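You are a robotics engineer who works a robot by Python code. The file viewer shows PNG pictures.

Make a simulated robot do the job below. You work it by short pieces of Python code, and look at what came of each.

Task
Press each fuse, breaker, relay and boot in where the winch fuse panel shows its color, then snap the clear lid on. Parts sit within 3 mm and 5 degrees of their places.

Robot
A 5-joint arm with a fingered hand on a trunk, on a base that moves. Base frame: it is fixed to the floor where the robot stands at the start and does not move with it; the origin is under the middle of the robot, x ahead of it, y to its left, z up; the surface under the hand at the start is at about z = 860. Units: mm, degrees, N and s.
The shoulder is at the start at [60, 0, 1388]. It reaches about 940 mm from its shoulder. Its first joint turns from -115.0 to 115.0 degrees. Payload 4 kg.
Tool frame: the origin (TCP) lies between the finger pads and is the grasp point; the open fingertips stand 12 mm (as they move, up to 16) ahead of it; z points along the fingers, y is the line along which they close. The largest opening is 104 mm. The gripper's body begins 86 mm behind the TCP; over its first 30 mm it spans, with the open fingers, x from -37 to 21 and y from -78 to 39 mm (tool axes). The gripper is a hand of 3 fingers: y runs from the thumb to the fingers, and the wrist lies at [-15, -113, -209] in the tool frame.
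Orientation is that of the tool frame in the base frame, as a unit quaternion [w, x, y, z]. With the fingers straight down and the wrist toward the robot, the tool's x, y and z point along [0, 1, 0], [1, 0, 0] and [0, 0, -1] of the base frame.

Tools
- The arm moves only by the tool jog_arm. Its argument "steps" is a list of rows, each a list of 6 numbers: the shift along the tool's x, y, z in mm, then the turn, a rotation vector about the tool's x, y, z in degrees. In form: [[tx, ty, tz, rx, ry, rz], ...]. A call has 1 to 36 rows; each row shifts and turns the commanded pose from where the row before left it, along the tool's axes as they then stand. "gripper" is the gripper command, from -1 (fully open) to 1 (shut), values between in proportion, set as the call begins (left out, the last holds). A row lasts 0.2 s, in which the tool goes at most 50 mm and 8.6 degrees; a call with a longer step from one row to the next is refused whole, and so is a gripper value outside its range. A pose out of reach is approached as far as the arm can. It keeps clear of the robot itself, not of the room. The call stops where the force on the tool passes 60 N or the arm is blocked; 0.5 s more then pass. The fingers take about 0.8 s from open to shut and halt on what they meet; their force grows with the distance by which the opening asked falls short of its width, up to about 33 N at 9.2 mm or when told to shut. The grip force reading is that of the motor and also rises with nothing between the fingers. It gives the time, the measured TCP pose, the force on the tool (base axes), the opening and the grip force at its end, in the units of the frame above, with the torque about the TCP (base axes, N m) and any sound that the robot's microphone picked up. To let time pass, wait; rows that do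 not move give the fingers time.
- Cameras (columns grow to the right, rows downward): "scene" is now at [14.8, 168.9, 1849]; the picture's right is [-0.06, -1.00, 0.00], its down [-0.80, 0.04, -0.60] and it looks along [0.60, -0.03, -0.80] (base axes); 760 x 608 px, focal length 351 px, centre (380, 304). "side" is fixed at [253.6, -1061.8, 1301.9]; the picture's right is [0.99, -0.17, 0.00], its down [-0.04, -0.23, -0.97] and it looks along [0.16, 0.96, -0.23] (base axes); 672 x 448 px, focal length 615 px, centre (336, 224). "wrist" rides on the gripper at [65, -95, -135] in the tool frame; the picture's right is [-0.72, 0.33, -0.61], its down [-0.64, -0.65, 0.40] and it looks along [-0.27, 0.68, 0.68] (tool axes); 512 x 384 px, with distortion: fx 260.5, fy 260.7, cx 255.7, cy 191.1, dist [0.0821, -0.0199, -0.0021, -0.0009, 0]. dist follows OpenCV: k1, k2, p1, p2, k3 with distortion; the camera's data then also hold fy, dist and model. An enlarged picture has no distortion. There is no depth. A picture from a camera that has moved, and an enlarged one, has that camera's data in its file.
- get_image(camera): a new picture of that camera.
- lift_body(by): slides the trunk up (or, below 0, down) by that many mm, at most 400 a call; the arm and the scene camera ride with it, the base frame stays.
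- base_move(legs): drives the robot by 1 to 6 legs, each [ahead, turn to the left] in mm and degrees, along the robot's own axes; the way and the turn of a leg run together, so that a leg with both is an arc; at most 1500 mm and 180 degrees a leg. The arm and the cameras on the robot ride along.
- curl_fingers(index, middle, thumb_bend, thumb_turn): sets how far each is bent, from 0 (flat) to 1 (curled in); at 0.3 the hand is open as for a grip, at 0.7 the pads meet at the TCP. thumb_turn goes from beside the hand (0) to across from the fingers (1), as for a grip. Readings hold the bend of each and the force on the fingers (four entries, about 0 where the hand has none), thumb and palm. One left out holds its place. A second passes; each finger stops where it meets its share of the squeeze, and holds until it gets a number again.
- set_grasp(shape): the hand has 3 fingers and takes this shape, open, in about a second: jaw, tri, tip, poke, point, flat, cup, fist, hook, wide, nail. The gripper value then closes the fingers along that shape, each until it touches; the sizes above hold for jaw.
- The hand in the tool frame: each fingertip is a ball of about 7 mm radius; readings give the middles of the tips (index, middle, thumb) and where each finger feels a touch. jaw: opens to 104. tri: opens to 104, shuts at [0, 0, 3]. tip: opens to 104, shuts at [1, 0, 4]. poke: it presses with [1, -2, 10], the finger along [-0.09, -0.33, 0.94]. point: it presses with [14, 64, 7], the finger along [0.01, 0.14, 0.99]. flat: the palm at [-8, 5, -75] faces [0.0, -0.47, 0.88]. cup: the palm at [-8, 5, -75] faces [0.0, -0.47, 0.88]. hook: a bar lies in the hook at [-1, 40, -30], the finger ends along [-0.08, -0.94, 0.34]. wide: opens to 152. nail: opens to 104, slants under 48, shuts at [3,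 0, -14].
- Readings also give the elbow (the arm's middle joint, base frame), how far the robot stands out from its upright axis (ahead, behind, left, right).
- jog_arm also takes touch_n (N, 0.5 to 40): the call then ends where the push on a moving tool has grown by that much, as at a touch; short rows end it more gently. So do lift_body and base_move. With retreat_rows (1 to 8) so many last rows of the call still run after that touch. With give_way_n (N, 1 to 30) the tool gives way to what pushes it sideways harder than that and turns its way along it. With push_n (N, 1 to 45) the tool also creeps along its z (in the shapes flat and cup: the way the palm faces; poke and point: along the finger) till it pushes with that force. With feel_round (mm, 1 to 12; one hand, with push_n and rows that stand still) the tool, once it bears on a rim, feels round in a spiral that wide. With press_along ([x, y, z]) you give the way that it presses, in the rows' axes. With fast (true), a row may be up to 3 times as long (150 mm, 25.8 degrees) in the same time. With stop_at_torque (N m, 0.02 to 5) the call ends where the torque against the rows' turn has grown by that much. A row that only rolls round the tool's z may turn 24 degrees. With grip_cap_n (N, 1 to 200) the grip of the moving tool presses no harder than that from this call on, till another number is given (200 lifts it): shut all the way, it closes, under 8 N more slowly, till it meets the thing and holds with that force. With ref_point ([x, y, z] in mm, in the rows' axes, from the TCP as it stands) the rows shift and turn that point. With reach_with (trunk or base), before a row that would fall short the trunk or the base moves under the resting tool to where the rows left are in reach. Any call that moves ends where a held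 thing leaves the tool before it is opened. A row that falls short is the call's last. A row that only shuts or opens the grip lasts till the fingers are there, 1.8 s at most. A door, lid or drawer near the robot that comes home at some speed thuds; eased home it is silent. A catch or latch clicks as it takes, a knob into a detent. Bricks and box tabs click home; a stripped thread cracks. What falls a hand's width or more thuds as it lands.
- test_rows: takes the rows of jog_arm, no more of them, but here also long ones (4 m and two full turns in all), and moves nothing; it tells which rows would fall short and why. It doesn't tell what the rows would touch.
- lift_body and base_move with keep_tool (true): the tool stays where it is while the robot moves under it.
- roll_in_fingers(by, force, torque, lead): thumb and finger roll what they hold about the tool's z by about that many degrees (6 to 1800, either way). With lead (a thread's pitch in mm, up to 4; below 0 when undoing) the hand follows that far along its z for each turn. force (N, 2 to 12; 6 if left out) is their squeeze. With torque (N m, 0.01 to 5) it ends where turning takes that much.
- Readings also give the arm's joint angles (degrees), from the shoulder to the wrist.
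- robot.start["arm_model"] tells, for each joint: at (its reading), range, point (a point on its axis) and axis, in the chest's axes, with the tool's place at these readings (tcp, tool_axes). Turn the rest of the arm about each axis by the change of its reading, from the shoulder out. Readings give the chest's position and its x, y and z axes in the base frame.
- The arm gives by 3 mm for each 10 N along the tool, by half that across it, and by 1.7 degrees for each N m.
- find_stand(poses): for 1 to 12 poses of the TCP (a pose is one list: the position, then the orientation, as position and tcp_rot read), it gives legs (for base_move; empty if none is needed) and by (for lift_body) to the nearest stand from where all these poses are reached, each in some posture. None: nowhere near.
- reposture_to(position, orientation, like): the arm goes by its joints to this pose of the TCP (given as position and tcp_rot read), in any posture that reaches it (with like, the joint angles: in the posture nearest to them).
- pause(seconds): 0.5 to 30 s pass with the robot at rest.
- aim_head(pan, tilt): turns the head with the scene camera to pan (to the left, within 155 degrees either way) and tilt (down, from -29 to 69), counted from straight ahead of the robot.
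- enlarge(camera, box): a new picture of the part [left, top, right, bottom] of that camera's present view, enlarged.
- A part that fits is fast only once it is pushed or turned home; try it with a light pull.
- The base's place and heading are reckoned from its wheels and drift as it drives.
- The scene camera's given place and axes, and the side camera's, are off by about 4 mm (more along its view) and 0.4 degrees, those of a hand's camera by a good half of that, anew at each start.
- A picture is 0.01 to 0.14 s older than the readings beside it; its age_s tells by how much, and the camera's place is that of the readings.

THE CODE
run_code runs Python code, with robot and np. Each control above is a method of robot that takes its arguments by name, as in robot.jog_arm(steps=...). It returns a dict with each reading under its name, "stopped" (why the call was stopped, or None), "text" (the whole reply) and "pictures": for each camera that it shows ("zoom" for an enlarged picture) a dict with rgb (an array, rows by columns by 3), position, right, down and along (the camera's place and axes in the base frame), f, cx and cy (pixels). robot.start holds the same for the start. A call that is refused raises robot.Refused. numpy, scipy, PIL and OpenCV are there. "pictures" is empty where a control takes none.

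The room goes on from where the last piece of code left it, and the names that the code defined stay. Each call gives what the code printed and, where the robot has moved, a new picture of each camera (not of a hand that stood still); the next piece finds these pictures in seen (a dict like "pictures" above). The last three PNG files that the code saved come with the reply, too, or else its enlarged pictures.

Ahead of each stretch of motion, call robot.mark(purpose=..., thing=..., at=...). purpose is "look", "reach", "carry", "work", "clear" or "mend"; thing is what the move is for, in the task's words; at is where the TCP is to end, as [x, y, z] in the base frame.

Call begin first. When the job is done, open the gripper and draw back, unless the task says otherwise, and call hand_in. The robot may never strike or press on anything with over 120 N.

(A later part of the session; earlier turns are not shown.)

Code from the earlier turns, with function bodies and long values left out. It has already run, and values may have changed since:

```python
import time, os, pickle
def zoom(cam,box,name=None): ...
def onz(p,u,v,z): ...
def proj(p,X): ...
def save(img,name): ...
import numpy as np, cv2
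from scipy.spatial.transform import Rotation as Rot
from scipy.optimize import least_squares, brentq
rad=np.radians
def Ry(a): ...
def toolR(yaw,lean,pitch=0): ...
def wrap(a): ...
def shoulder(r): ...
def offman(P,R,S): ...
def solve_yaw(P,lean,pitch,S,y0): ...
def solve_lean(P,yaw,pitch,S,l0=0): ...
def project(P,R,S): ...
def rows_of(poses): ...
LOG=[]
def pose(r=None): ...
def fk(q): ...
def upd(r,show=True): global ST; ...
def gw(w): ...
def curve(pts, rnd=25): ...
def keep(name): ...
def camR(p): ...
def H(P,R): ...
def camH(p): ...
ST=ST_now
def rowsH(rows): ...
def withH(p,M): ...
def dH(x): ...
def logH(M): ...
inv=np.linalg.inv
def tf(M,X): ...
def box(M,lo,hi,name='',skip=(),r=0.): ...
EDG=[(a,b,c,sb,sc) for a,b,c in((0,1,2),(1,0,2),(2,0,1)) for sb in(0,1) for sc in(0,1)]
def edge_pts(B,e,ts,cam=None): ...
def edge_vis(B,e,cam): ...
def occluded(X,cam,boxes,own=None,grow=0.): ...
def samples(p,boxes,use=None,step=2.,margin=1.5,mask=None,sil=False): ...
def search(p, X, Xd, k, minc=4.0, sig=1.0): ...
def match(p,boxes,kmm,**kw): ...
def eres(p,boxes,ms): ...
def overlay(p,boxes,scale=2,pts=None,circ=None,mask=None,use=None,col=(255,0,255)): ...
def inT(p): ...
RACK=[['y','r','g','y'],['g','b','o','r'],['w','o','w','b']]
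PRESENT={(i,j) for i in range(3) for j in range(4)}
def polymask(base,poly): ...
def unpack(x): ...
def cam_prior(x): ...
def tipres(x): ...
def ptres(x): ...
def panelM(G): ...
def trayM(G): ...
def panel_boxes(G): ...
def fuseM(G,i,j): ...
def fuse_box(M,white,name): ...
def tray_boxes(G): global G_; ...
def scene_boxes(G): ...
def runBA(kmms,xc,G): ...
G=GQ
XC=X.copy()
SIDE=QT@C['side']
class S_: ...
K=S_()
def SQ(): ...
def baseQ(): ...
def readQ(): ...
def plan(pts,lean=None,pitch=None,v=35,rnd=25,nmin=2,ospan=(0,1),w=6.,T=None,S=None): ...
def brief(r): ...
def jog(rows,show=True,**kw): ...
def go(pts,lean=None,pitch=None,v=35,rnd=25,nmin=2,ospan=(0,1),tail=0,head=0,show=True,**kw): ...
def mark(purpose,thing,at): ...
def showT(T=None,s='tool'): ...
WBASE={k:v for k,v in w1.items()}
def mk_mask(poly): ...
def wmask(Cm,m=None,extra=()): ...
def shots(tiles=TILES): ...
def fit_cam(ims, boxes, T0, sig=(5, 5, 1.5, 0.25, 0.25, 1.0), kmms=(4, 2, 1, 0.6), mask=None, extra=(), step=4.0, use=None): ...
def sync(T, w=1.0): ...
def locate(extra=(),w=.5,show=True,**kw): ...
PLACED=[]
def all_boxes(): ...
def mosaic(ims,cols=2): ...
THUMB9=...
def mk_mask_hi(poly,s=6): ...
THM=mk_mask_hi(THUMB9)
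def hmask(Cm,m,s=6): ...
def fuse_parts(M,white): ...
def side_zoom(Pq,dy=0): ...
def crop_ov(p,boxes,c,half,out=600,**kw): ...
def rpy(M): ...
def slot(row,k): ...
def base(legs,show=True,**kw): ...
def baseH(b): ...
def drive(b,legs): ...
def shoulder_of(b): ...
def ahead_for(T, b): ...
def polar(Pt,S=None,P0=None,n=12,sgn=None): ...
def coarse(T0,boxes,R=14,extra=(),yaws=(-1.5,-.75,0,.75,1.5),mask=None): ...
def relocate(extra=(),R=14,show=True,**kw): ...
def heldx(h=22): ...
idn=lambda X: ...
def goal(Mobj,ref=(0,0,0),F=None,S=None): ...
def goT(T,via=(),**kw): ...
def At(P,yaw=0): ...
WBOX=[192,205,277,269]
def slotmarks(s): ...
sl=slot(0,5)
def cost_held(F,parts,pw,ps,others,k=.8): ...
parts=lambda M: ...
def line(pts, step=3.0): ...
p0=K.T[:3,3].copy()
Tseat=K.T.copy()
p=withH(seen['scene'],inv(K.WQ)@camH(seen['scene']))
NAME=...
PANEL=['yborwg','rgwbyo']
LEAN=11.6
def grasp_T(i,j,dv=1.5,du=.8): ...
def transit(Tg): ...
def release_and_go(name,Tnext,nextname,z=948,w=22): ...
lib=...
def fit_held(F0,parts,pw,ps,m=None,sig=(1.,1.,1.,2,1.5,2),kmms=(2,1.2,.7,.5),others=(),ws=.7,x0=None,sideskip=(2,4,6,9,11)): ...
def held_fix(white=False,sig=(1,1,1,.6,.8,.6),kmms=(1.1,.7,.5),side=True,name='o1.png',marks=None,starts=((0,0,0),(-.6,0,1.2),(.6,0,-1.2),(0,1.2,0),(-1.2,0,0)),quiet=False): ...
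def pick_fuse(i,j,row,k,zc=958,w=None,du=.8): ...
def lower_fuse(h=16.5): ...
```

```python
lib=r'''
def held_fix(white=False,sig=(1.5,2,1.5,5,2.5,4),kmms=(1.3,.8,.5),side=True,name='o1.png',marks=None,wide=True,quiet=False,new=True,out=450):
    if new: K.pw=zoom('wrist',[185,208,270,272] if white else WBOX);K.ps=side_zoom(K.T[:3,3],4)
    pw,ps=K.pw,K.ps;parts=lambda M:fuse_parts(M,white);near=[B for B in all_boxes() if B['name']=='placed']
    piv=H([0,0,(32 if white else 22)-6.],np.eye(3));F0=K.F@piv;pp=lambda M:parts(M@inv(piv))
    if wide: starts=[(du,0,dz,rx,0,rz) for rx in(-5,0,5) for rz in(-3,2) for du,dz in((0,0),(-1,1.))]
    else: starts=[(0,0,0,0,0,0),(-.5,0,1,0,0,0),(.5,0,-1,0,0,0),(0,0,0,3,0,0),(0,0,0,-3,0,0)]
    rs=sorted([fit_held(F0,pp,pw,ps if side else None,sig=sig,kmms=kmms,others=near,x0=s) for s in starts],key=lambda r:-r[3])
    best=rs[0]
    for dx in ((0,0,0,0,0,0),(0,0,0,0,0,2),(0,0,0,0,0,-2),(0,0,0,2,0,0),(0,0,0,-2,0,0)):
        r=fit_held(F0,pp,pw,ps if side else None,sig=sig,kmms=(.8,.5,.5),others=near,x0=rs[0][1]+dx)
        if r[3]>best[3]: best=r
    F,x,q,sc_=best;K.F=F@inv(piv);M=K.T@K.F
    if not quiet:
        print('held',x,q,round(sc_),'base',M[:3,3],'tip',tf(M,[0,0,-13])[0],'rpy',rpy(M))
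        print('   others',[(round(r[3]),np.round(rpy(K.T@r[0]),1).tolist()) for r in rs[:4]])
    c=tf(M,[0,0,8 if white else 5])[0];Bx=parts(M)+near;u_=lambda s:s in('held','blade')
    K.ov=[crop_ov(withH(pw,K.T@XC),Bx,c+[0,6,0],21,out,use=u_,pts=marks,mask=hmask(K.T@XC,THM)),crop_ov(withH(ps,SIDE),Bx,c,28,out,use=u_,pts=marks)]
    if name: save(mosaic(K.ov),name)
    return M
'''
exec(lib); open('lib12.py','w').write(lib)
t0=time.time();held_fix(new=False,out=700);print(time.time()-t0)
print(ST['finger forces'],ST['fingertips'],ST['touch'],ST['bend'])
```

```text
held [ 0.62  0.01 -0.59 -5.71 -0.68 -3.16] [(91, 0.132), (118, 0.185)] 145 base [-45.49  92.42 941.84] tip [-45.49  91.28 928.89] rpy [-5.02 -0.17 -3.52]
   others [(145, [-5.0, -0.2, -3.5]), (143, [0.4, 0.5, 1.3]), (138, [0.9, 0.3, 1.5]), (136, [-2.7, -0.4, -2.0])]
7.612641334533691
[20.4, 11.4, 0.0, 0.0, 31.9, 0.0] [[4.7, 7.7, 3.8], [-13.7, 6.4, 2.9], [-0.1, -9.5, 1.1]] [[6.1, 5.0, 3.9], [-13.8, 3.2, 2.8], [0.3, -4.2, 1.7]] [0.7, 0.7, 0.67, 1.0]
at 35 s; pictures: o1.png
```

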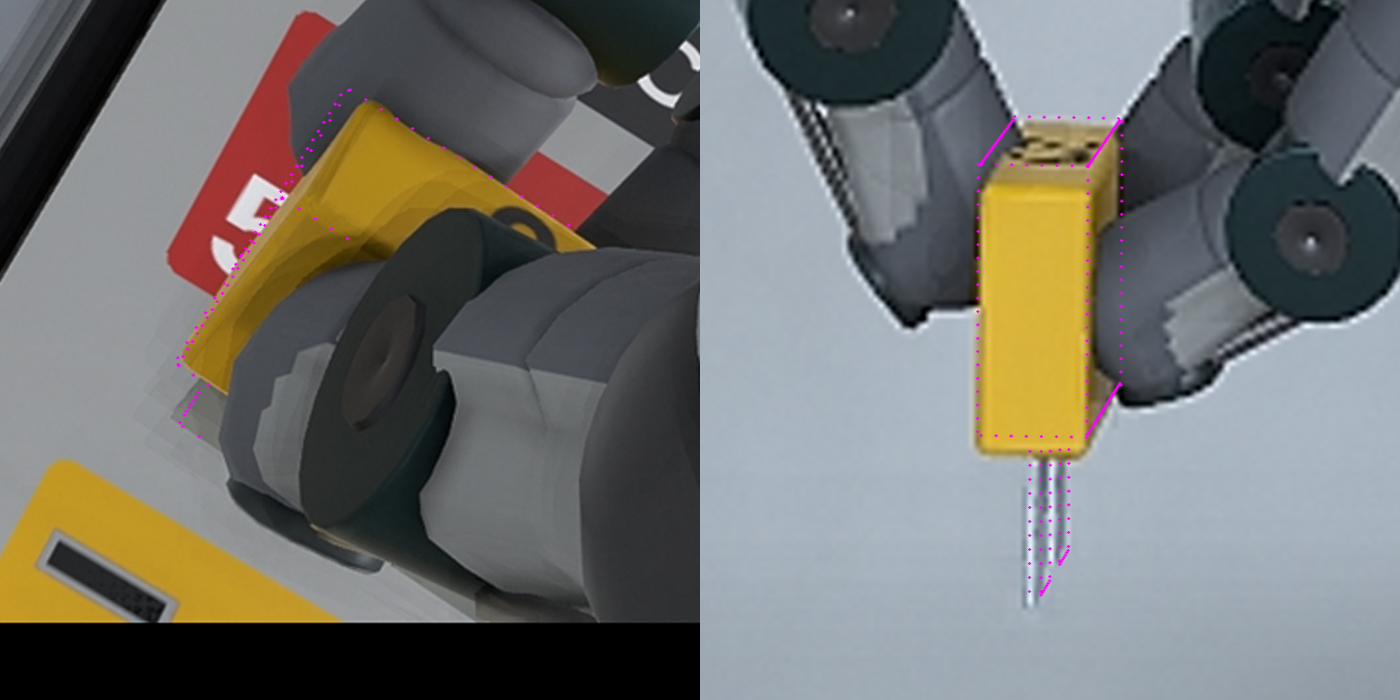

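```python
lib=r'''
HUE={'y':(215,170,30),'g':(40,140,65),'b':(40,75,185),'o':(220,110,40),'r':(175,40,45)}
def colourness(rgb,c):
    f=rgb.astype(np.float32)+8
    if c in HUE:
        t=np.array(HUE[c],float);t=t/t.sum()-1/3;ch=f/f.sum(2,keepdims=True)-1/3
        a=ch@t/(t@t);perp=np.linalg.norm(ch-a[...,None]*t,axis=2)/np.linalg.norm(t)
        return np.clip((a-1.6*perp-.1)/.45,0,1).astype(np.float32)
    if c=='w': return np.clip((f.min(2)-110)/110,0,1).astype(np.float32)
    if c=='k': return np.clip((85-f.max(2))/45,0,1).astype(np.float32)
    return np.zeros(f.shape[:2],np.float32)
def edge_set(p,Bx,others,mk,skip0,use,wts):
    # visible edge samples in the frame of Bx[0]['F'], with 2D normals pointing outward
    Bs=[dict(Bx[0],skip=skip0)]+Bx[1:];cam=np.array(p['position']);Xs=[];Ns=[];Sil=[];W=[];cen=proj(p,tf(Bx[0]['M'],(Bx[0]['lo']+Bx[0]['hi'])/2))[0]
    for i,j,ts,nv in samples(p,Bs+list(others),step=.7,margin=1.2,mask=mk,use=use):
        B=Bs[i];X=edge_pts(B,EDG[j],ts,cam);q=proj(p,X);t=proj(p,X+.1*B['M'][:3,EDG[j][0]])-q;L=np.linalg.norm(t,axis=1);t/=L[:,None];n=np.c_[-t[:,1],t[:,0]]
        n*=np.sign(((q-cen)*n).sum(1))[:,None]
        pxmm=p['f']/np.mean((X-cam)@np.array(p['along']));w=np.clip(L/.1/pxmm,.35,1)*wts.get((B['name'],j),1.)
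        Xs.append(X);Ns.append(n);Sil.append(np.full(len(ts),nv==1 and i==0));W.append(w)
    return np.concatenate(Xs),np.concatenate(Ns),np.concatenate(Sil),np.concatenate(W),pxmm
def gfit(F0,parts,views,c,sig,others=(),N=2500,blurs=(1.,.8,.6,.45,.35,.25,.2,.15,.15),seed=0,pw=2.):
    rng=np.random.default_rng(seed);sig=np.array(sig,float);mu=np.zeros(6);cov=np.diag(sig**2);M0=K.T@F0
    cols=[colourness(v['p']['rgb'],c) for v in views]
    for bl in blurs:
        Mc=M0@dH(mu);Bx=parts(Mc);xs=rng.multivariate_normal(mu,cov,N);xs[0]=mu
        Rs=M0[:3,:3]@Rot.from_rotvec(rad(xs[:,3:])).as_matrix();ts=xs[:,:3]@M0[:3,:3].T+M0[:3,3];tot=-pw*.5*((xs/sig)**2).sum(1);parts_sc=[]
        for v,col in zip(views,cols):
            p=v['p'];X,n,sil,w,pxmm=edge_set(p,Bx,others,v.get('mask'),v.get('skip',()),v['use'],v.get('wts',{}));Xl=tf(inv(Mc),X)
            s=max(.7,bl*pxmm);k=s*2.5066
            im=cv2.GaussianBlur(np.sqrt(p['rgb'].astype(np.float32)+10)*20,(0,0),s);cb=cv2.GaussianBlur(col,(0,0),s)
            gx=cv2.Sobel(im,cv2.CV_32F,1,0)/8*k;gy=cv2.Sobel(im,cv2.CV_32F,0,1)/8*k
            A=np.dstack([(gx*gx).sum(2),(gx*gy).sum(2),(gy*gy).sum(2)]);Cg=np.dstack([cv2.Sobel(cb,cv2.CV_32F,1,0),cv2.Sobel(cb,cv2.CV_32F,0,1)])/8*k
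            Rc=camR(p);Y=np.einsum('nij,mj->nmi',Rc.T@Rs,Xl)+((ts-p['position'])@Rc)[:,None]
            qx=(p['cx']-.5+p['f']*Y[...,0]/Y[...,2]).astype(np.float32);qy=(p['cy']-.5+p['f']*Y[...,1]/Y[...,2]).astype(np.float32)
            a=cv2.remap(A,qx,qy,cv2.INTER_LINEAR);cg=cv2.remap(Cg,qx,qy,cv2.INTER_LINEAR)
            g=np.sqrt(np.maximum(a[...,0]*n[:,0]**2+2*a[...,1]*n[:,0]*n[:,1]+a[...,2]*n[:,1]**2,0))
            sc_=(g/(g+40)+sil*np.clip(-(cg[...,0]*n[:,0]+cg[...,1]*n[:,1]),-.3,1))@w*v.get('w',1.);tot=tot+sc_;parts_sc.append(sc_[0]/w.sum())
        o=np.argsort(-tot)[:N//25];e=xs[o];mu=e[:len(e)//2].mean(0);cov=1.6*np.cov(e.T)+np.diag((sig*.02)**2)
    return F0@dH(mu),mu,np.round(parts_sc,2),float(tot[o[0]])
def held_fix(white=False,sig=(1.3,2,1.5,4,1.5,3),side=True,name='o1.png',marks=None,quiet=False,new=True,out=450,seeds=(0,1),**kw):
    if new: K.pw=zoom('wrist',[185,208,270,272] if white else WBOX);K.ps=side_zoom(K.T[:3,3],4)
    pw,ps=K.pw,K.ps;parts=lambda M:fuse_parts(M,white);near=[B for B in all_boxes() if B['name'] in('placed','face')]
    piv=H([0,0,(32 if white else 22)-6.],np.eye(3));pp=lambda M:parts(M@inv(piv));Cm=K.T@XC
    views=[dict(p=withH(pw,Cm),mask=hmask(Cm,THM),use=lambda s:s in('held','blade'))]
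    if side: views.append(dict(p=withH(ps,SIDE),skip=(2,4,9),use=lambda s:s=='held',wts={('held',11):.4,('held',6):.6,('held',0):1.5,('held',1):1.5,('held',3):1.5}))
    rs=sorted([gfit(K.F@piv,pp,views,K.c,sig,near,seed=s) for s in seeds],key=lambda r:-r[3])
    F,x,q,sc_=rs[0];K.F=F@inv(piv);M=K.T@K.F
    if not quiet: print('held',x,q,round(sc_),'base',M[:3,3],'tip',tf(M,[0,0,-13])[0],'rpy',rpy(M),'2nd',rs[-1][1]-x)
    c=tf(M,[0,0,8 if white else 5])[0];Bx=parts(M)+near;u_=lambda s:s in('held','blade')
    K.ov=[crop_ov(withH(pw,K.T@XC),Bx,c+[0,6,0],21,out,use=u_,pts=marks,mask=hmask(K.T@XC,THM)),crop_ov(withH(ps,SIDE),Bx,c,28,out,use=u_,pts=marks)]
    if name: save(mosaic(K.ov),name)
    return M
'''
exec(lib); open('lib13.py','w').write(lib)
K.c='y'
t0=time.time();held_fix(new=False,out=700);print(time.time()-t0)
```

```text
held [ 0.3  -0.8  -1.02  2.82  0.5  -0.92] [0.86 0.83] 183 base [-45.33  92.3  940.85] tip [-45.39  91.81 927.86] rpy [-2.19  0.2  -4.46] 2nd [ 0.    0.   -0.   -0.02  0.02  0.01]
5.508246898651123
at 35 s; pictures: o1.png
```

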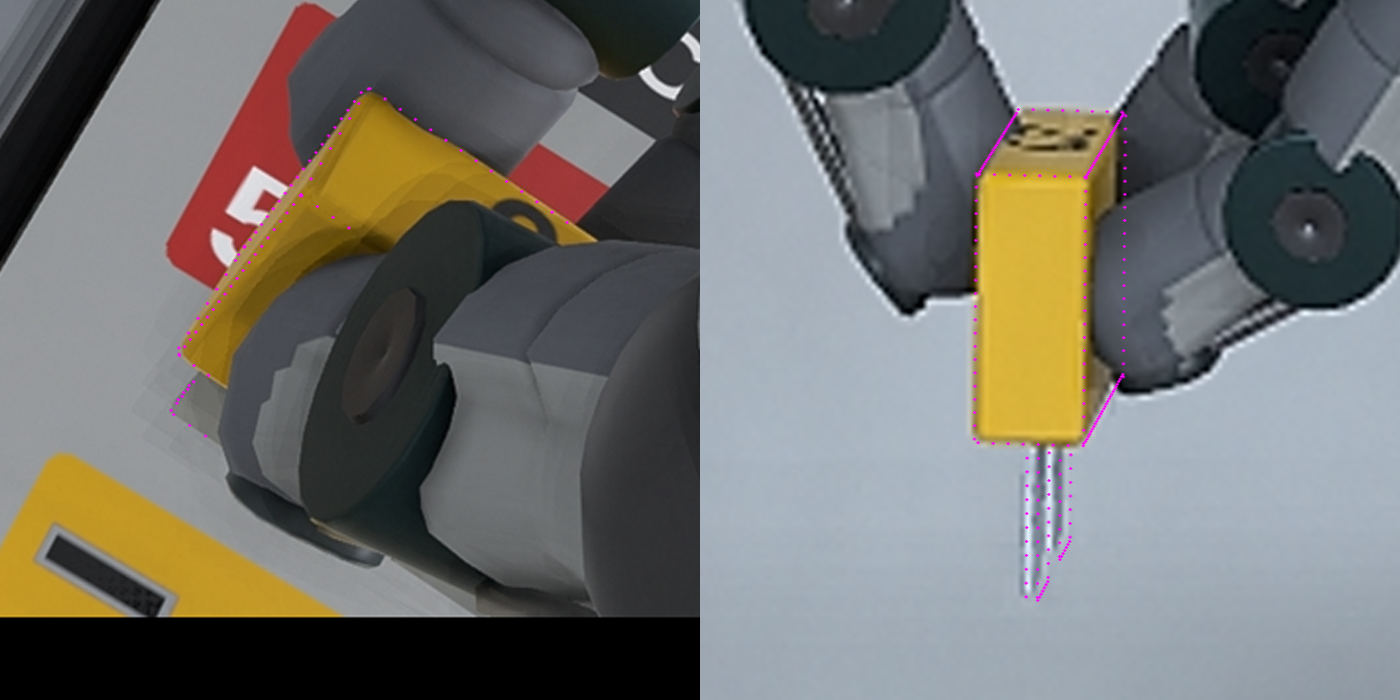

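```python
K.F=K.F@H([0,0,16],np.eye(3))@dH([-.1,0,0,0,0,.7])@H([0,0,-16],np.eye(3))
Tg=At(K.sl+[0,0,16.5])@inv(K.F);s=ahead_for(Tg,baseQ());print(s);showT(Tg)
mark('carry',K.nm,Tg[:3,3])
base([[s,0]]);relocate(heldx());held_fix(name='o2.png')
def lower_fuse(h=16.5):
    Tg=goal(At(K.sl+[.1,0,h]),(0,0,-13))
    mark('carry',K.nm,Tg[:3,3])
    goT(Tg,via=[Tg[:3,3]+[0,0,min(22,K.T[2,3]-Tg[2,3]-2)]],v=16,rnd=10,ospan=(0,.7))
    locate(heldx(32 if K.white else 22),kmms=(2.5,1.2,.6));held_fix(K.white,marks=slotmarks(K.sl),sig=(.7,1,.8,2,1,1.5))
lower_fuse()
```

```text
-62.90986754991354
tool [-40.07  94.23 930.98] [ 3.83 14.74 -0.88]
t 36.1 read [-43.68  32.55 959.1 ] [-0.08 12.46 -0.61] F [-0.49  0.42 -0.4 ] w 3.6 ff 33.2 stop None ['touch: [[5.7, 4.1, 4.0], [-14.1, 3.2, 3.2], [-0.6, -5.2, 1.5]]']
base [-487.29 -178.45   89.67] [2.3, 256.0, 78.7] [286.0, 286.0, 326.0, 492.0] [74.0, 61.9, 0.0, 120.3, 0.0, -41.6, 19.8]
coarse (9.58, np.float64(1.0), np.float64(-0.5), 0)
fix [-0.05  0.18 -0.29 -0.    0.1   0.06] (973, 0.078, 0.91)
tool [-42.73  32.23 958.81] [-0.01 12.46 -0.51]
held [-0.08 -0.34  0.6  -0.12 -0.39  1.55] [0.88 0.84] 185 base [-45.06  27.06 940.94] tip [-45.05  26.51 927.95] rpy [-2.42 -0.06 -2.31] 2nd [ 0.01  0.   -0.01 -0.03  0.01 -0.01]
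t 38.0 read [-40.06  94.97 930.3 ] [ 2.76 15.68 -0.35] F [ 0.33 -0.14 -0.3 ] w 4.1 ff 32.7 stop None ['touch: [[6.2, 4.0, 2.9], [-12.0, 3.5, 3.4], [-1.0, -4.8, 1.9]]']
fix [ 0.17 -0.55 -0.93 -0.07 -0.1  -0.13] (539, 0.069, 0.95)
tool [-39.47  93.62 929.49] [ 2.73 15.51 -0.34]
held [-0.2   0.43  0.4   0.12  0.2   0.72] [0.79 0.9 ] 187 base [-41.91  89.76 911.79] tip [-41.99  89.93 898.79] rpy [0.74 0.38 1.18] 2nd [-0.   -0.    0.   -0.03 -0.    0.  ]
at 38 s; pictures: scene, wrist, side, o2.png, o1.png
```

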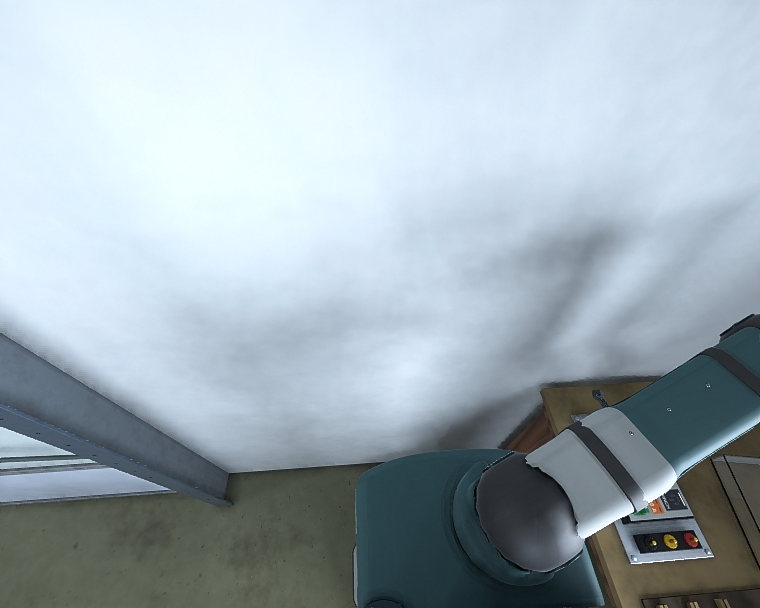

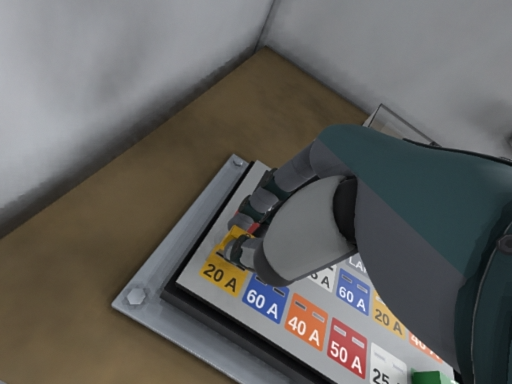

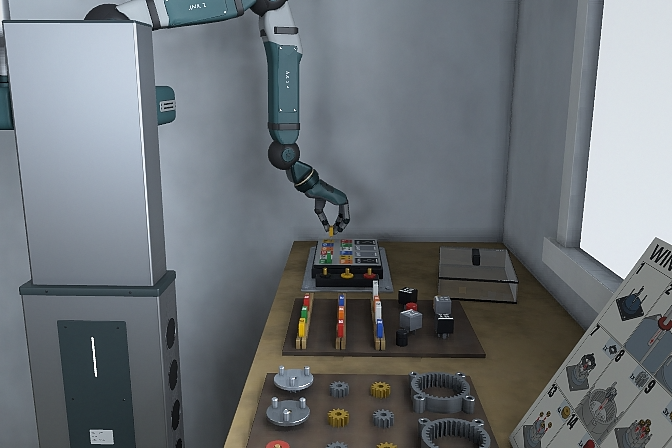

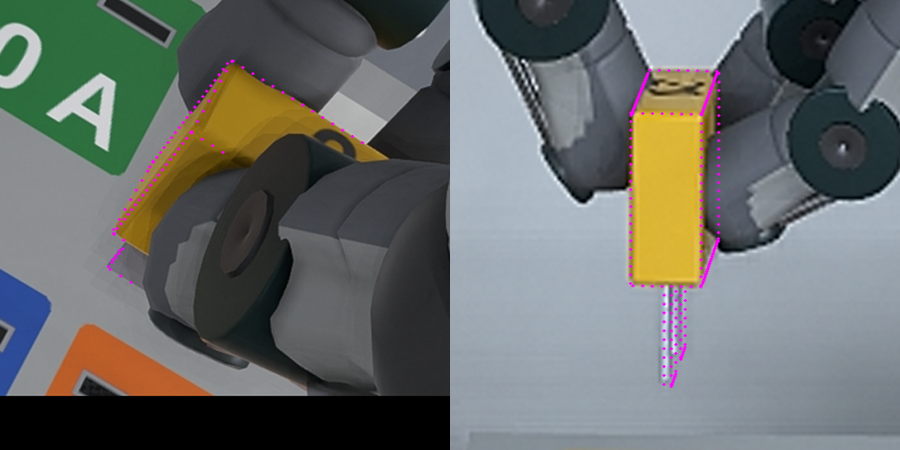

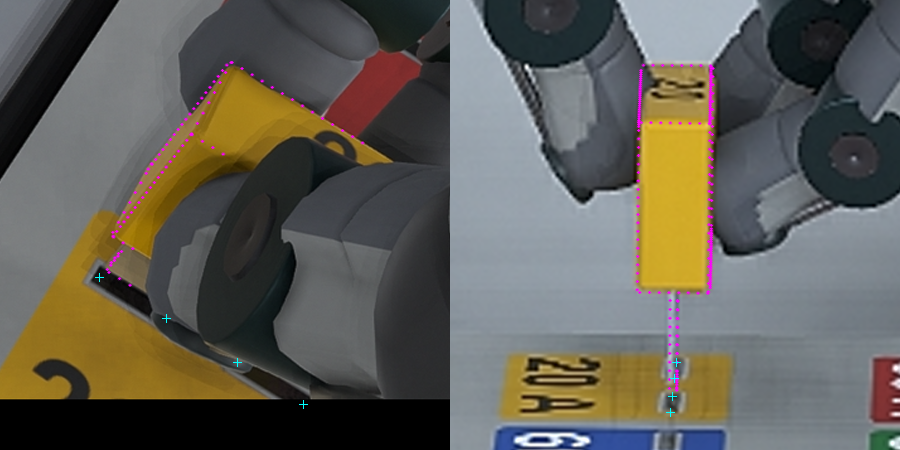

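```python
lib=r'''
def Fq(r): return K.WQ[:3,:3].T@np.array(r.get('mean force',r['wrist_force']))
def heard(r): return [l for l in r['text'].split('\n') if l.startswith('heard')]
def insert_fuse(over=6.,L=13.,enter=5.):
    M=K.T@K.F;tip=tf(M,[0,0,-L])[0];d=np.array([K.sl[0]+.1-tip[0],K.sl[1]-tip[1],0]);p0=K.T[:3,3].copy();zs=p0[2]-(M[2,3]-G['pz'])
    assert np.hypot(*d[:2])<2.2 and np.abs(rpy(M)).max()<3,'not lined up'
    xy=(p0+d)[:2];mark('work',K.nm,[*xy,zs])
    r=jog(line([[*xy,p0[2]-1],[*xy,zs+L-enter]],2.5),touch_n=6)
    if r['stopped'] and K.T[2,3]>zs+L-2.5: print('met the face');return False
    return press_home(xy,zs,over)
def press_home(xy,zs,over=6.,lim=28,pull=1.3):
    Tc=K.T.copy();r=jog(line([[*xy,zs-over]],2.)+[[0]*6]*2,touch_n=lim);f=Fq(r)
    K.T=H([*xy,zs],Tc[:3,:3])
    if not heard(r) or r['stopped']: print('no snap or stopped',f);K.T=readQ();return False
    Tc=K.T.copy();up=f[2]/2.25+pull
    r=jog(line([Tc[:3,3]+[0,0,up]],4)+[[0]*6]*2);f2=Fq(r);K.T=Tc
    print('pressed',f,'pulled',f2,heard(r))
    return f2[2]<-1.5 and not heard(r)
def check_seat():
    locate(heldx(32 if K.white else 22),kmms=(2.5,1.2,.6),show=False);M=held_fix(K.white,sig=(.7,1,1,2,1,1.5),name='o3.png',seeds=(0,))
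    e=M[:3,3]-K.sl;print('seat error',e);return np.abs(e).max()<1.3
'''
exec(lib); open('lib14.py','w').write(lib)
ok=insert_fuse();print(ok);print(check_seat())
```

```text
t 39.5 read [-37.63  93.79 926.8 ] [ 2.84 15.58 -0.29] F [-0.14 -0.33  2.2 ] w 4.7 ff 33.0 stop stopped in row 4: the force on the tool changed by as much as was asked; the commanded pose now lies on the row's line, as far along as the tool got ['touch: [[5.7, 0.5, 3.1], [-6.9, 6.6, 3.9], [-1.2, -6.3, 2.6]]', "stopped in row 4: the force on the tool changed by as much as was asked; the commanded pose now lies on the row's line, as far along as the tool got"]
met the face
False
held [-0.55  1.27  0.69 -3.36  0.23  0.51] [0.26 0.37] 61 base [-41.88  91.01 909.17] tip [-41.99  90.42 896.19] rpy [-2.6   0.54  1.72] 2nd [0. 0. 0. 0. 0. 0.]
seat error [ 0.12  1.01 13.36]
False
at 40 s; pictures: scene, wrist, side, o3.png
```

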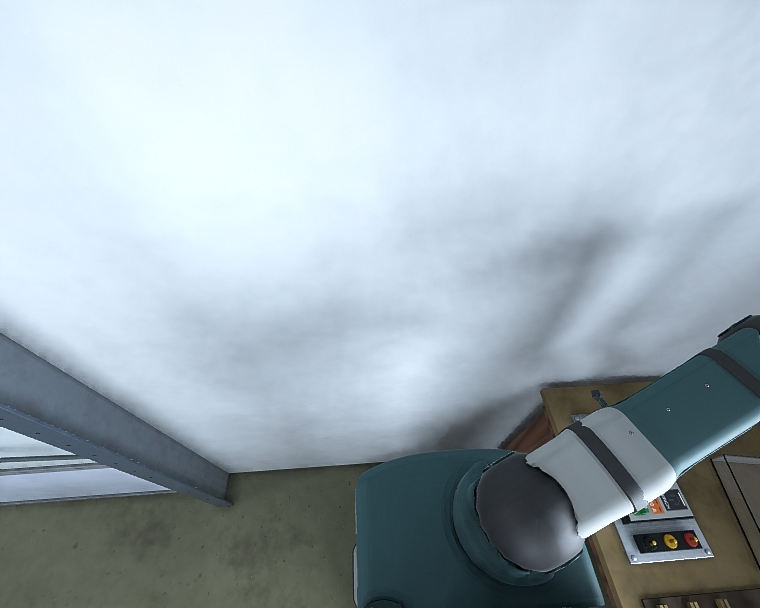

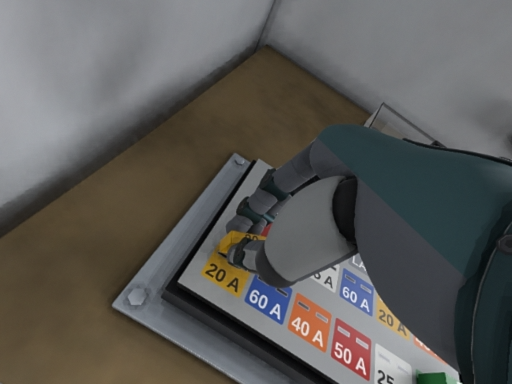

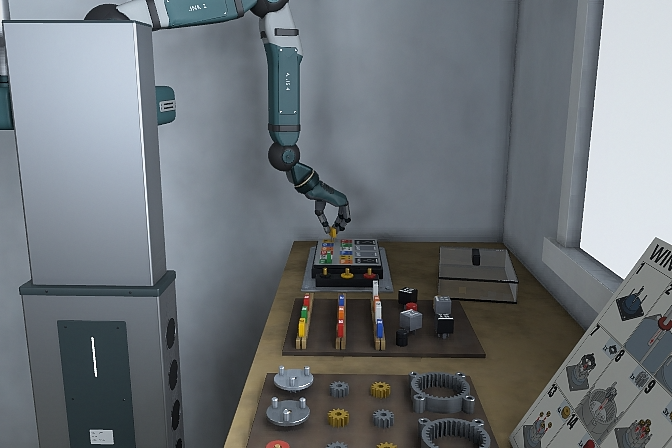

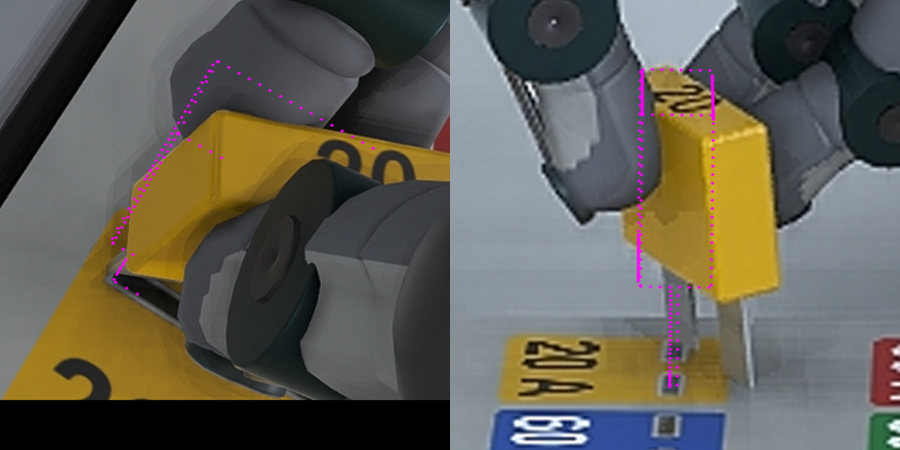

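```python
for r in LOG[-10:]: print(r['t'],r['finger forces'],r['fingertips'],r.get('touch'),r['bend'],r['torque'])
piv=H([0,0,16],np.eye(3));Fbad=K.F@piv@dH([3,0,0,0,0,24])@inv(piv);K.F=Fbad
M=held_fix(new=False,sig=(2,3,2,6,4,6),out=700,marks=slotmarks(K.sl))
print(tf(M,[[0,12.2,-13],[0,4.2,-13],[0,-4.2,-13],[0,-12.2,-13]]))
save(mosaic([cv2.resize(zoom('wrist',[185,170,305,270])['rgb'],None,fx=1.5,fy=1.5),K.ps['rgb']]),'o2.png')
```

```text
22.8 [22.7, 7.9, 0.0, 0.0, 29.4, 0.0] [[5.4, 5.5, 4.0], [-11.1, 6.8, 2.8], [-0.1, -11.9, 2.6]] [[5.3, 3.1, 3.1], [-10.8, 3.1, 2.9], [0.2, -6.1, 1.7]] [0.7, 0.7, 0.67, 1.0] [-0.04, -0.06, -0.08]
25.6 [0.0, 0.0, 0.0, 0.0, 0.0, 0.1] [[6.1, 17.9, 4.6], [-10.7, 18.0, 3.2], [1.1, -18.7, 2.8]] None [0.62, 0.62, 0.6, 1.0] [0.03, 0.0, 0.01]
27.6 [0.0, 0.0, 0.0, 0.0, 0.0, 0.0] [[6.1, 17.9, 4.6], [-10.7, 18.0, 3.2], [1.1, -18.7, 2.8]] None [0.62, 0.62, 0.6, 1.0] [-0.01, 0.03, 0.03]
28.8 [0.0, 0.0, 0.0, 0.0, 0.0, 0.1] [[6.1, 17.9, 4.6], [-10.7, 18.0, 3.2], [1.1, -18.7, 2.8]] None [0.62, 0.62, 0.6, 1.0] [0.0, -0.03, -0.03]
30.5 [21.2, 10.4, 0.1, 0.0, 29.5, 0.0] [[4.7, 7.7, 3.8], [-11.2, 9.5, 2.9], [0.3, -9.0, 2.6]] [[4.2, 3.9, 3.5], [-10.5, 4.5, 3.8], [-0.3, -5.8, 2.0]] [0.7, 0.69, 0.67, 1.0] [0.04, -0.04, -0.05]
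31.8 [20.1, 10.2, 0.1, 0.0, 30.3, 0.0] [[4.7, 7.7, 3.8], [-12.1, 8.8, 3.8], [0.3, -9.0, 2.6]] [[4.6, 4.7, 3.6], [-11.7, 4.4, 4.2], [-0.5, -5.1, 2.3]] [0.7, 0.69, 0.67, 1.0] [-0.02, 0.02, -0.02]
34.5 [20.4, 11.4, 0.0, 0.0, 31.9, 0.0] [[4.7, 7.7, 3.8], [-13.7, 6.4, 2.9], [-0.1, -9.5, 1.1]] [[6.1, 5.0, 3.9], [-13.8, 3.2, 2.8], [0.3, -4.2, 1.7]] [0.7, 0.7, 0.67, 1.0] [0.02, -0.01, 0.01]
36.1 [20.1, 12.4, 0.1, 0.1, 32.6, 0.0] [[6.5, 8.4, 4.3], [-14.6, 7.1, 3.3], [-1.1, -9.6, 2.1]] [[5.7, 4.1, 4.0], [-14.1, 3.2, 3.2], [-0.6, -5.2, 1.5]] [0.7, 0.7, 0.66, 1.0] [0.02, 0.0, 0.0]
38.0 [18.6, 13.1, 0.0, 0.0, 31.7, 0.1] [[5.8, 6.8, 3.9], [-12.7, 7.8, 2.5], [-1.1, -9.6, 2.1]] [[6.2, 4.0, 2.9], [-12.0, 3.5, 3.4], [-1.0, -4.8, 1.9]] [0.7, 0.7, 0.67, 1.0] [0.0, -0.01, -0.01]
39.5 [17.8, 12.9, 0.1, 0.0, 29.8, 0.0] [[6.5, 3.7, 3.6], [-5.9, 9.7, 4.3], [-4.0, -10.4, 2.4]] [[5.7, 0.5, 3.1], [-6.9, 6.6, 3.9], [-1.2, -6.3, 2.6]] [0.71, 0.68, 0.66, 1.0] [0.0, -0.02, 0.0]
held [-1.69 -0.89 -0.79  4.26 -7.83  0.55] [1.04 0.77] 154 base [-38.58  91.55 908.52] tip [-37.53  92.61 895.61] rpy [ 3.51 -5.66 26.33] 2nd [ 0.01  0.   -0.01 -0.04  0.06 -0.  ]
[[-42.96 103.52 896.05]
 [-39.4   96.37 895.76]
 [-35.66  88.85 895.45]
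 [-32.09  81.7  895.16]]
at 40 s; pictures: o1.png, o2.png
```

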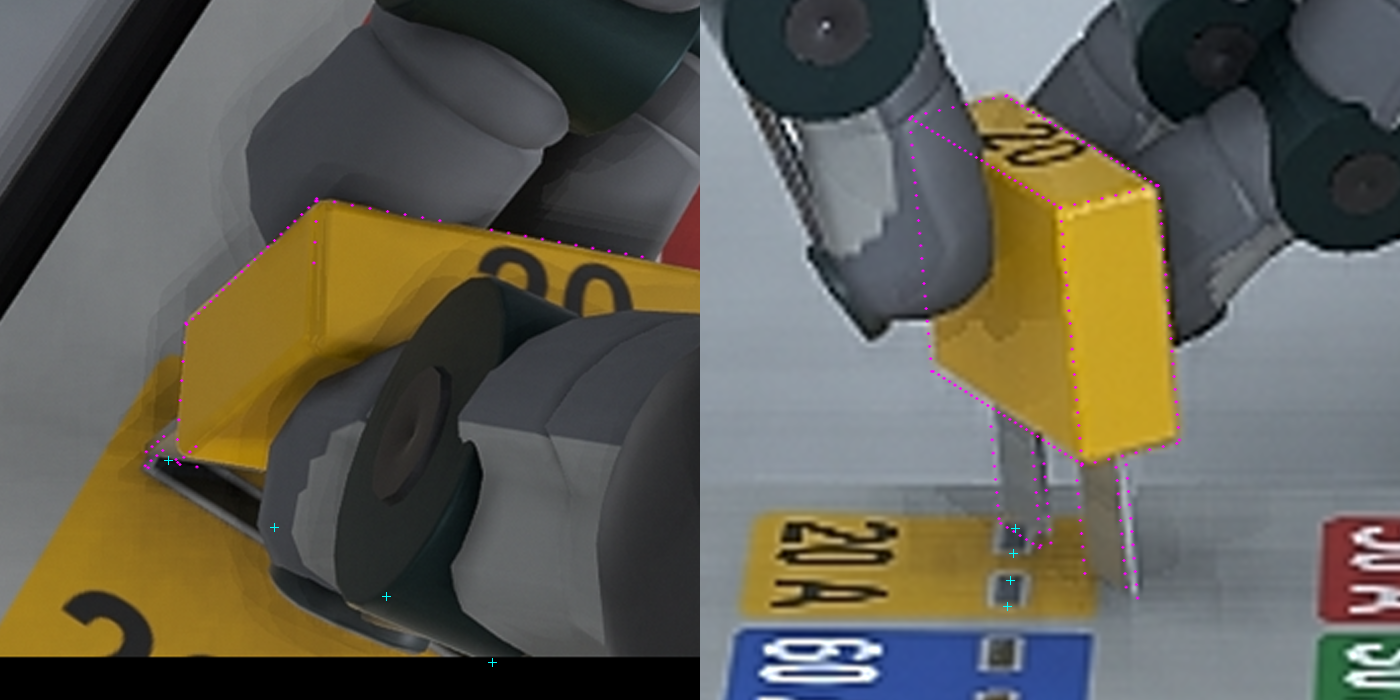

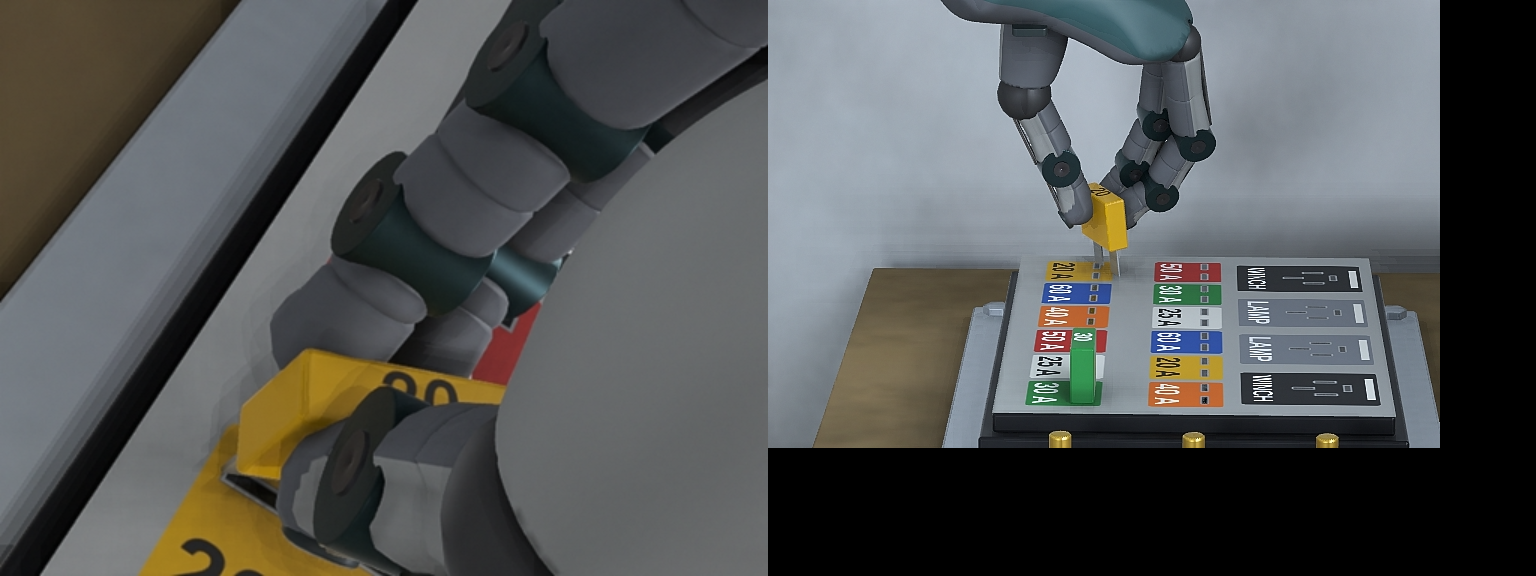

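```python
p0=K.T[:3,3].copy()
mark('mend',K.nm,p0+[0,0,6])
r=jog(line([p0+[0,0,6]],3)+[[0]*6]*3,gripper=1,grip_cap_n=14)
print(r['finger forces'],r['fingertips'],r.get('touch'),r['bend'])
locate(heldx(),kmms=(2.5,1.2,.6))
pw=zoom('wrist',WBOX);ps=side_zoom(K.T[:3,3],4)
save(mosaic([pw['rgb'],ps['rgb']]),'o2.png')
```

```text
t 41.0 read [-40.22  93.9  931.8 ] [ 2.79 15.58 -0.29] F [-0.28 -0.66  0.8 ] w 4.3 ff 14.4 stop None ['mean force: [0.01, -0.1, -0.04]', 'touch: [[5.5, 2.7, 4.3], [-10.6, 1.4, 2.5], [1.1, -6.1, 2.8]]']
[9.4, 3.6, 0.0, 0.1, 13.1, 0.0] [[4.8, 8.5, 3.5], [-11.8, 5.7, 2.8], [2.2, -10.7, 2.6]] [[5.5, 2.7, 4.3], [-10.6, 1.4, 2.5], [1.1, -6.1, 2.8]] [0.7, 0.71, 0.67, 1.0]
fix [-0.81 -0.93 -0.93 -0.03 -0.03 -0.02] (542, 0.067, 0.93)
tool [-39.65  93.64 931.22] [ 2.72 15.51 -0.4 ]
at 41 s; pictures: scene, wrist, side, o2.png
```

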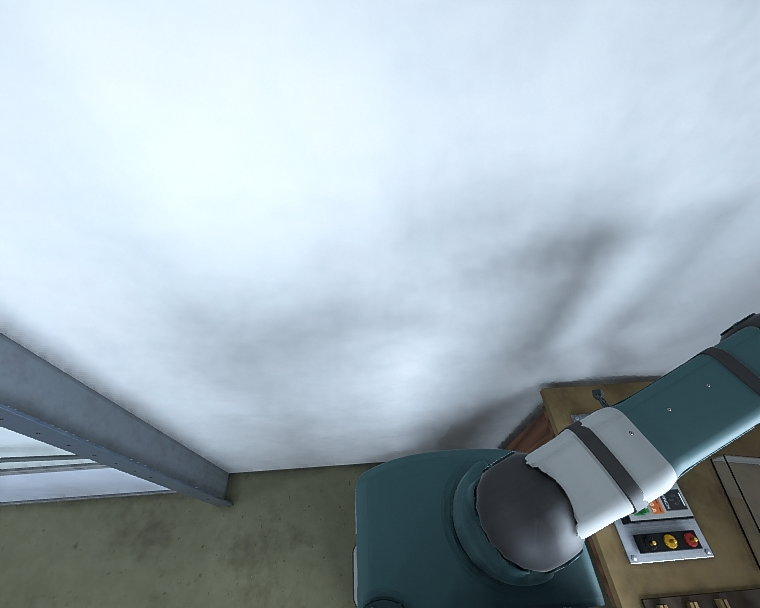

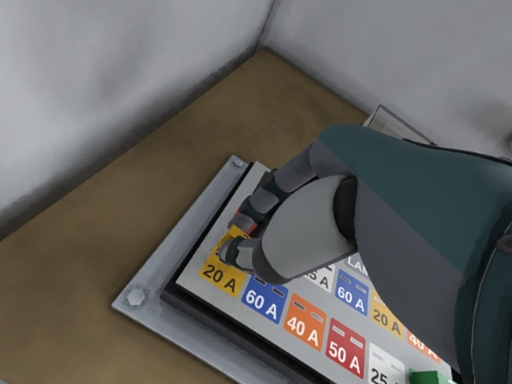

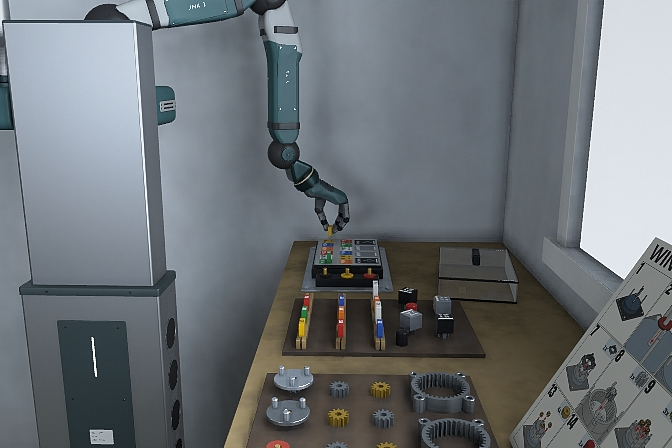

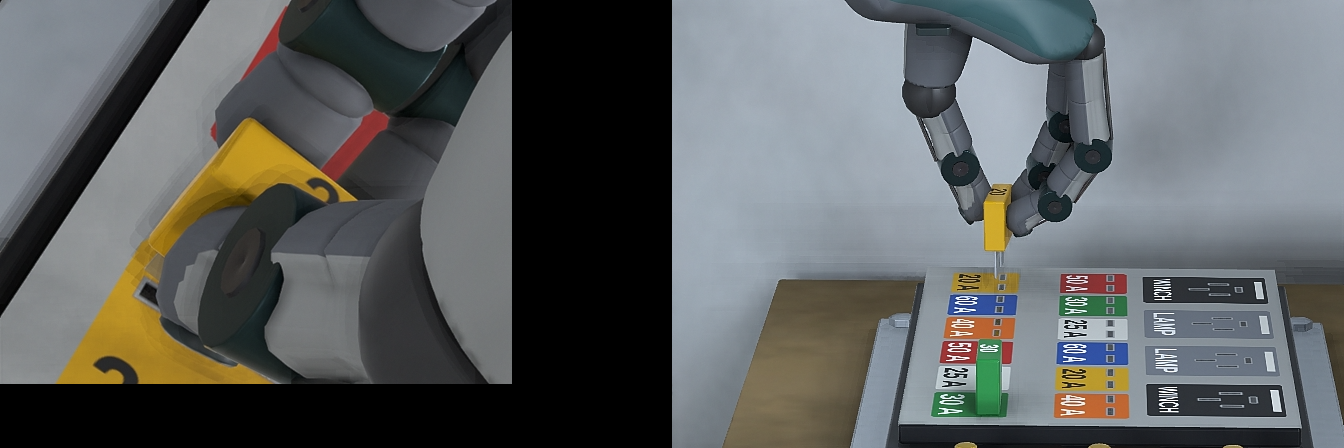

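```python
def set_thumb():
    global THM
    a=proj(withH(WBASE,XC),[0,-9.3,2.])[0];b=proj(withH(WBASE,XC),ST['fingertips'][2])[0]
    THM=mk_mask_hi(np.array(THUMB9)+(b-a))
set_thumb()
K.F=inv(K.T)@At([-43.5,89.5,912.5],-5)
M=held_fix(sig=(1.5,2,1.5,4,2,4),out=600,marks=slotmarks(K.sl),name='o2.png')
r=upd(robot.pause(seconds=2));print(r['finger forces'],r['fingertips'],r.get('touch'),r['bend'])
set_thumb();locate(heldx(),kmms=(2.5,1.2,.6))
M=held_fix(sig=(1,1,1,3,2,3),out=600,marks=slotmarks(K.sl))
```

```text
held [-0.31  1.29  0.62  1.59 -0.1  -0.91] [0.9  0.85] 184 base [-43.63  91.25 913.13] tip [-43.57  91.61 900.14] rpy [ 1.59 -0.17 -5.91] 2nd [ 0.    0.   -0.    0.01  0.03 -0.  ]
t 43.0 read [-39.94  93.77 931.8 ] [ 2.76 15.58 -0.29] F [ 0.25 -0.26  0.8 ] w 5.5 ff 13.9 stop None ['mean force: [0.0, -0.19, 0.04]', 'touch: [[6.3, 3.1, 4.8], [-9.8, 3.2, 2.4], [0.2, -6.3, 3.0]]']
[8.4, 4.4, 0.1, 0.0, 12.8, 0.0] [[5.9, 7.6, 3.8], [-11.4, 8.4, 3.2], [0.0, -11.6, 3.3]] [[6.3, 3.1, 4.8], [-9.8, 3.2, 2.4], [0.2, -6.3, 3.0]] [0.7, 0.7, 0.67, 1.0]
fix [ 0.01 -0.   -0.04 -0.02 -0.01 -0.  ] (545, 0.066, 0.94)
tool [-39.65  93.63 931.18] [ 2.72 15.49 -0.4 ]
held [ 1.05 -0.28 -0.1   1.44 -0.6   6.75] [0.85 0.95] 198 base [-42.42  91.25 913.  ] tip [-42.21  91.93 900.02] rpy [ 2.97 -0.94  0.84] 2nd [ 0.    0.   -0.   -0.    0.02 -0.01]
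at 43 s; pictures: scene, wrist, side, o2.png, o1.png
```

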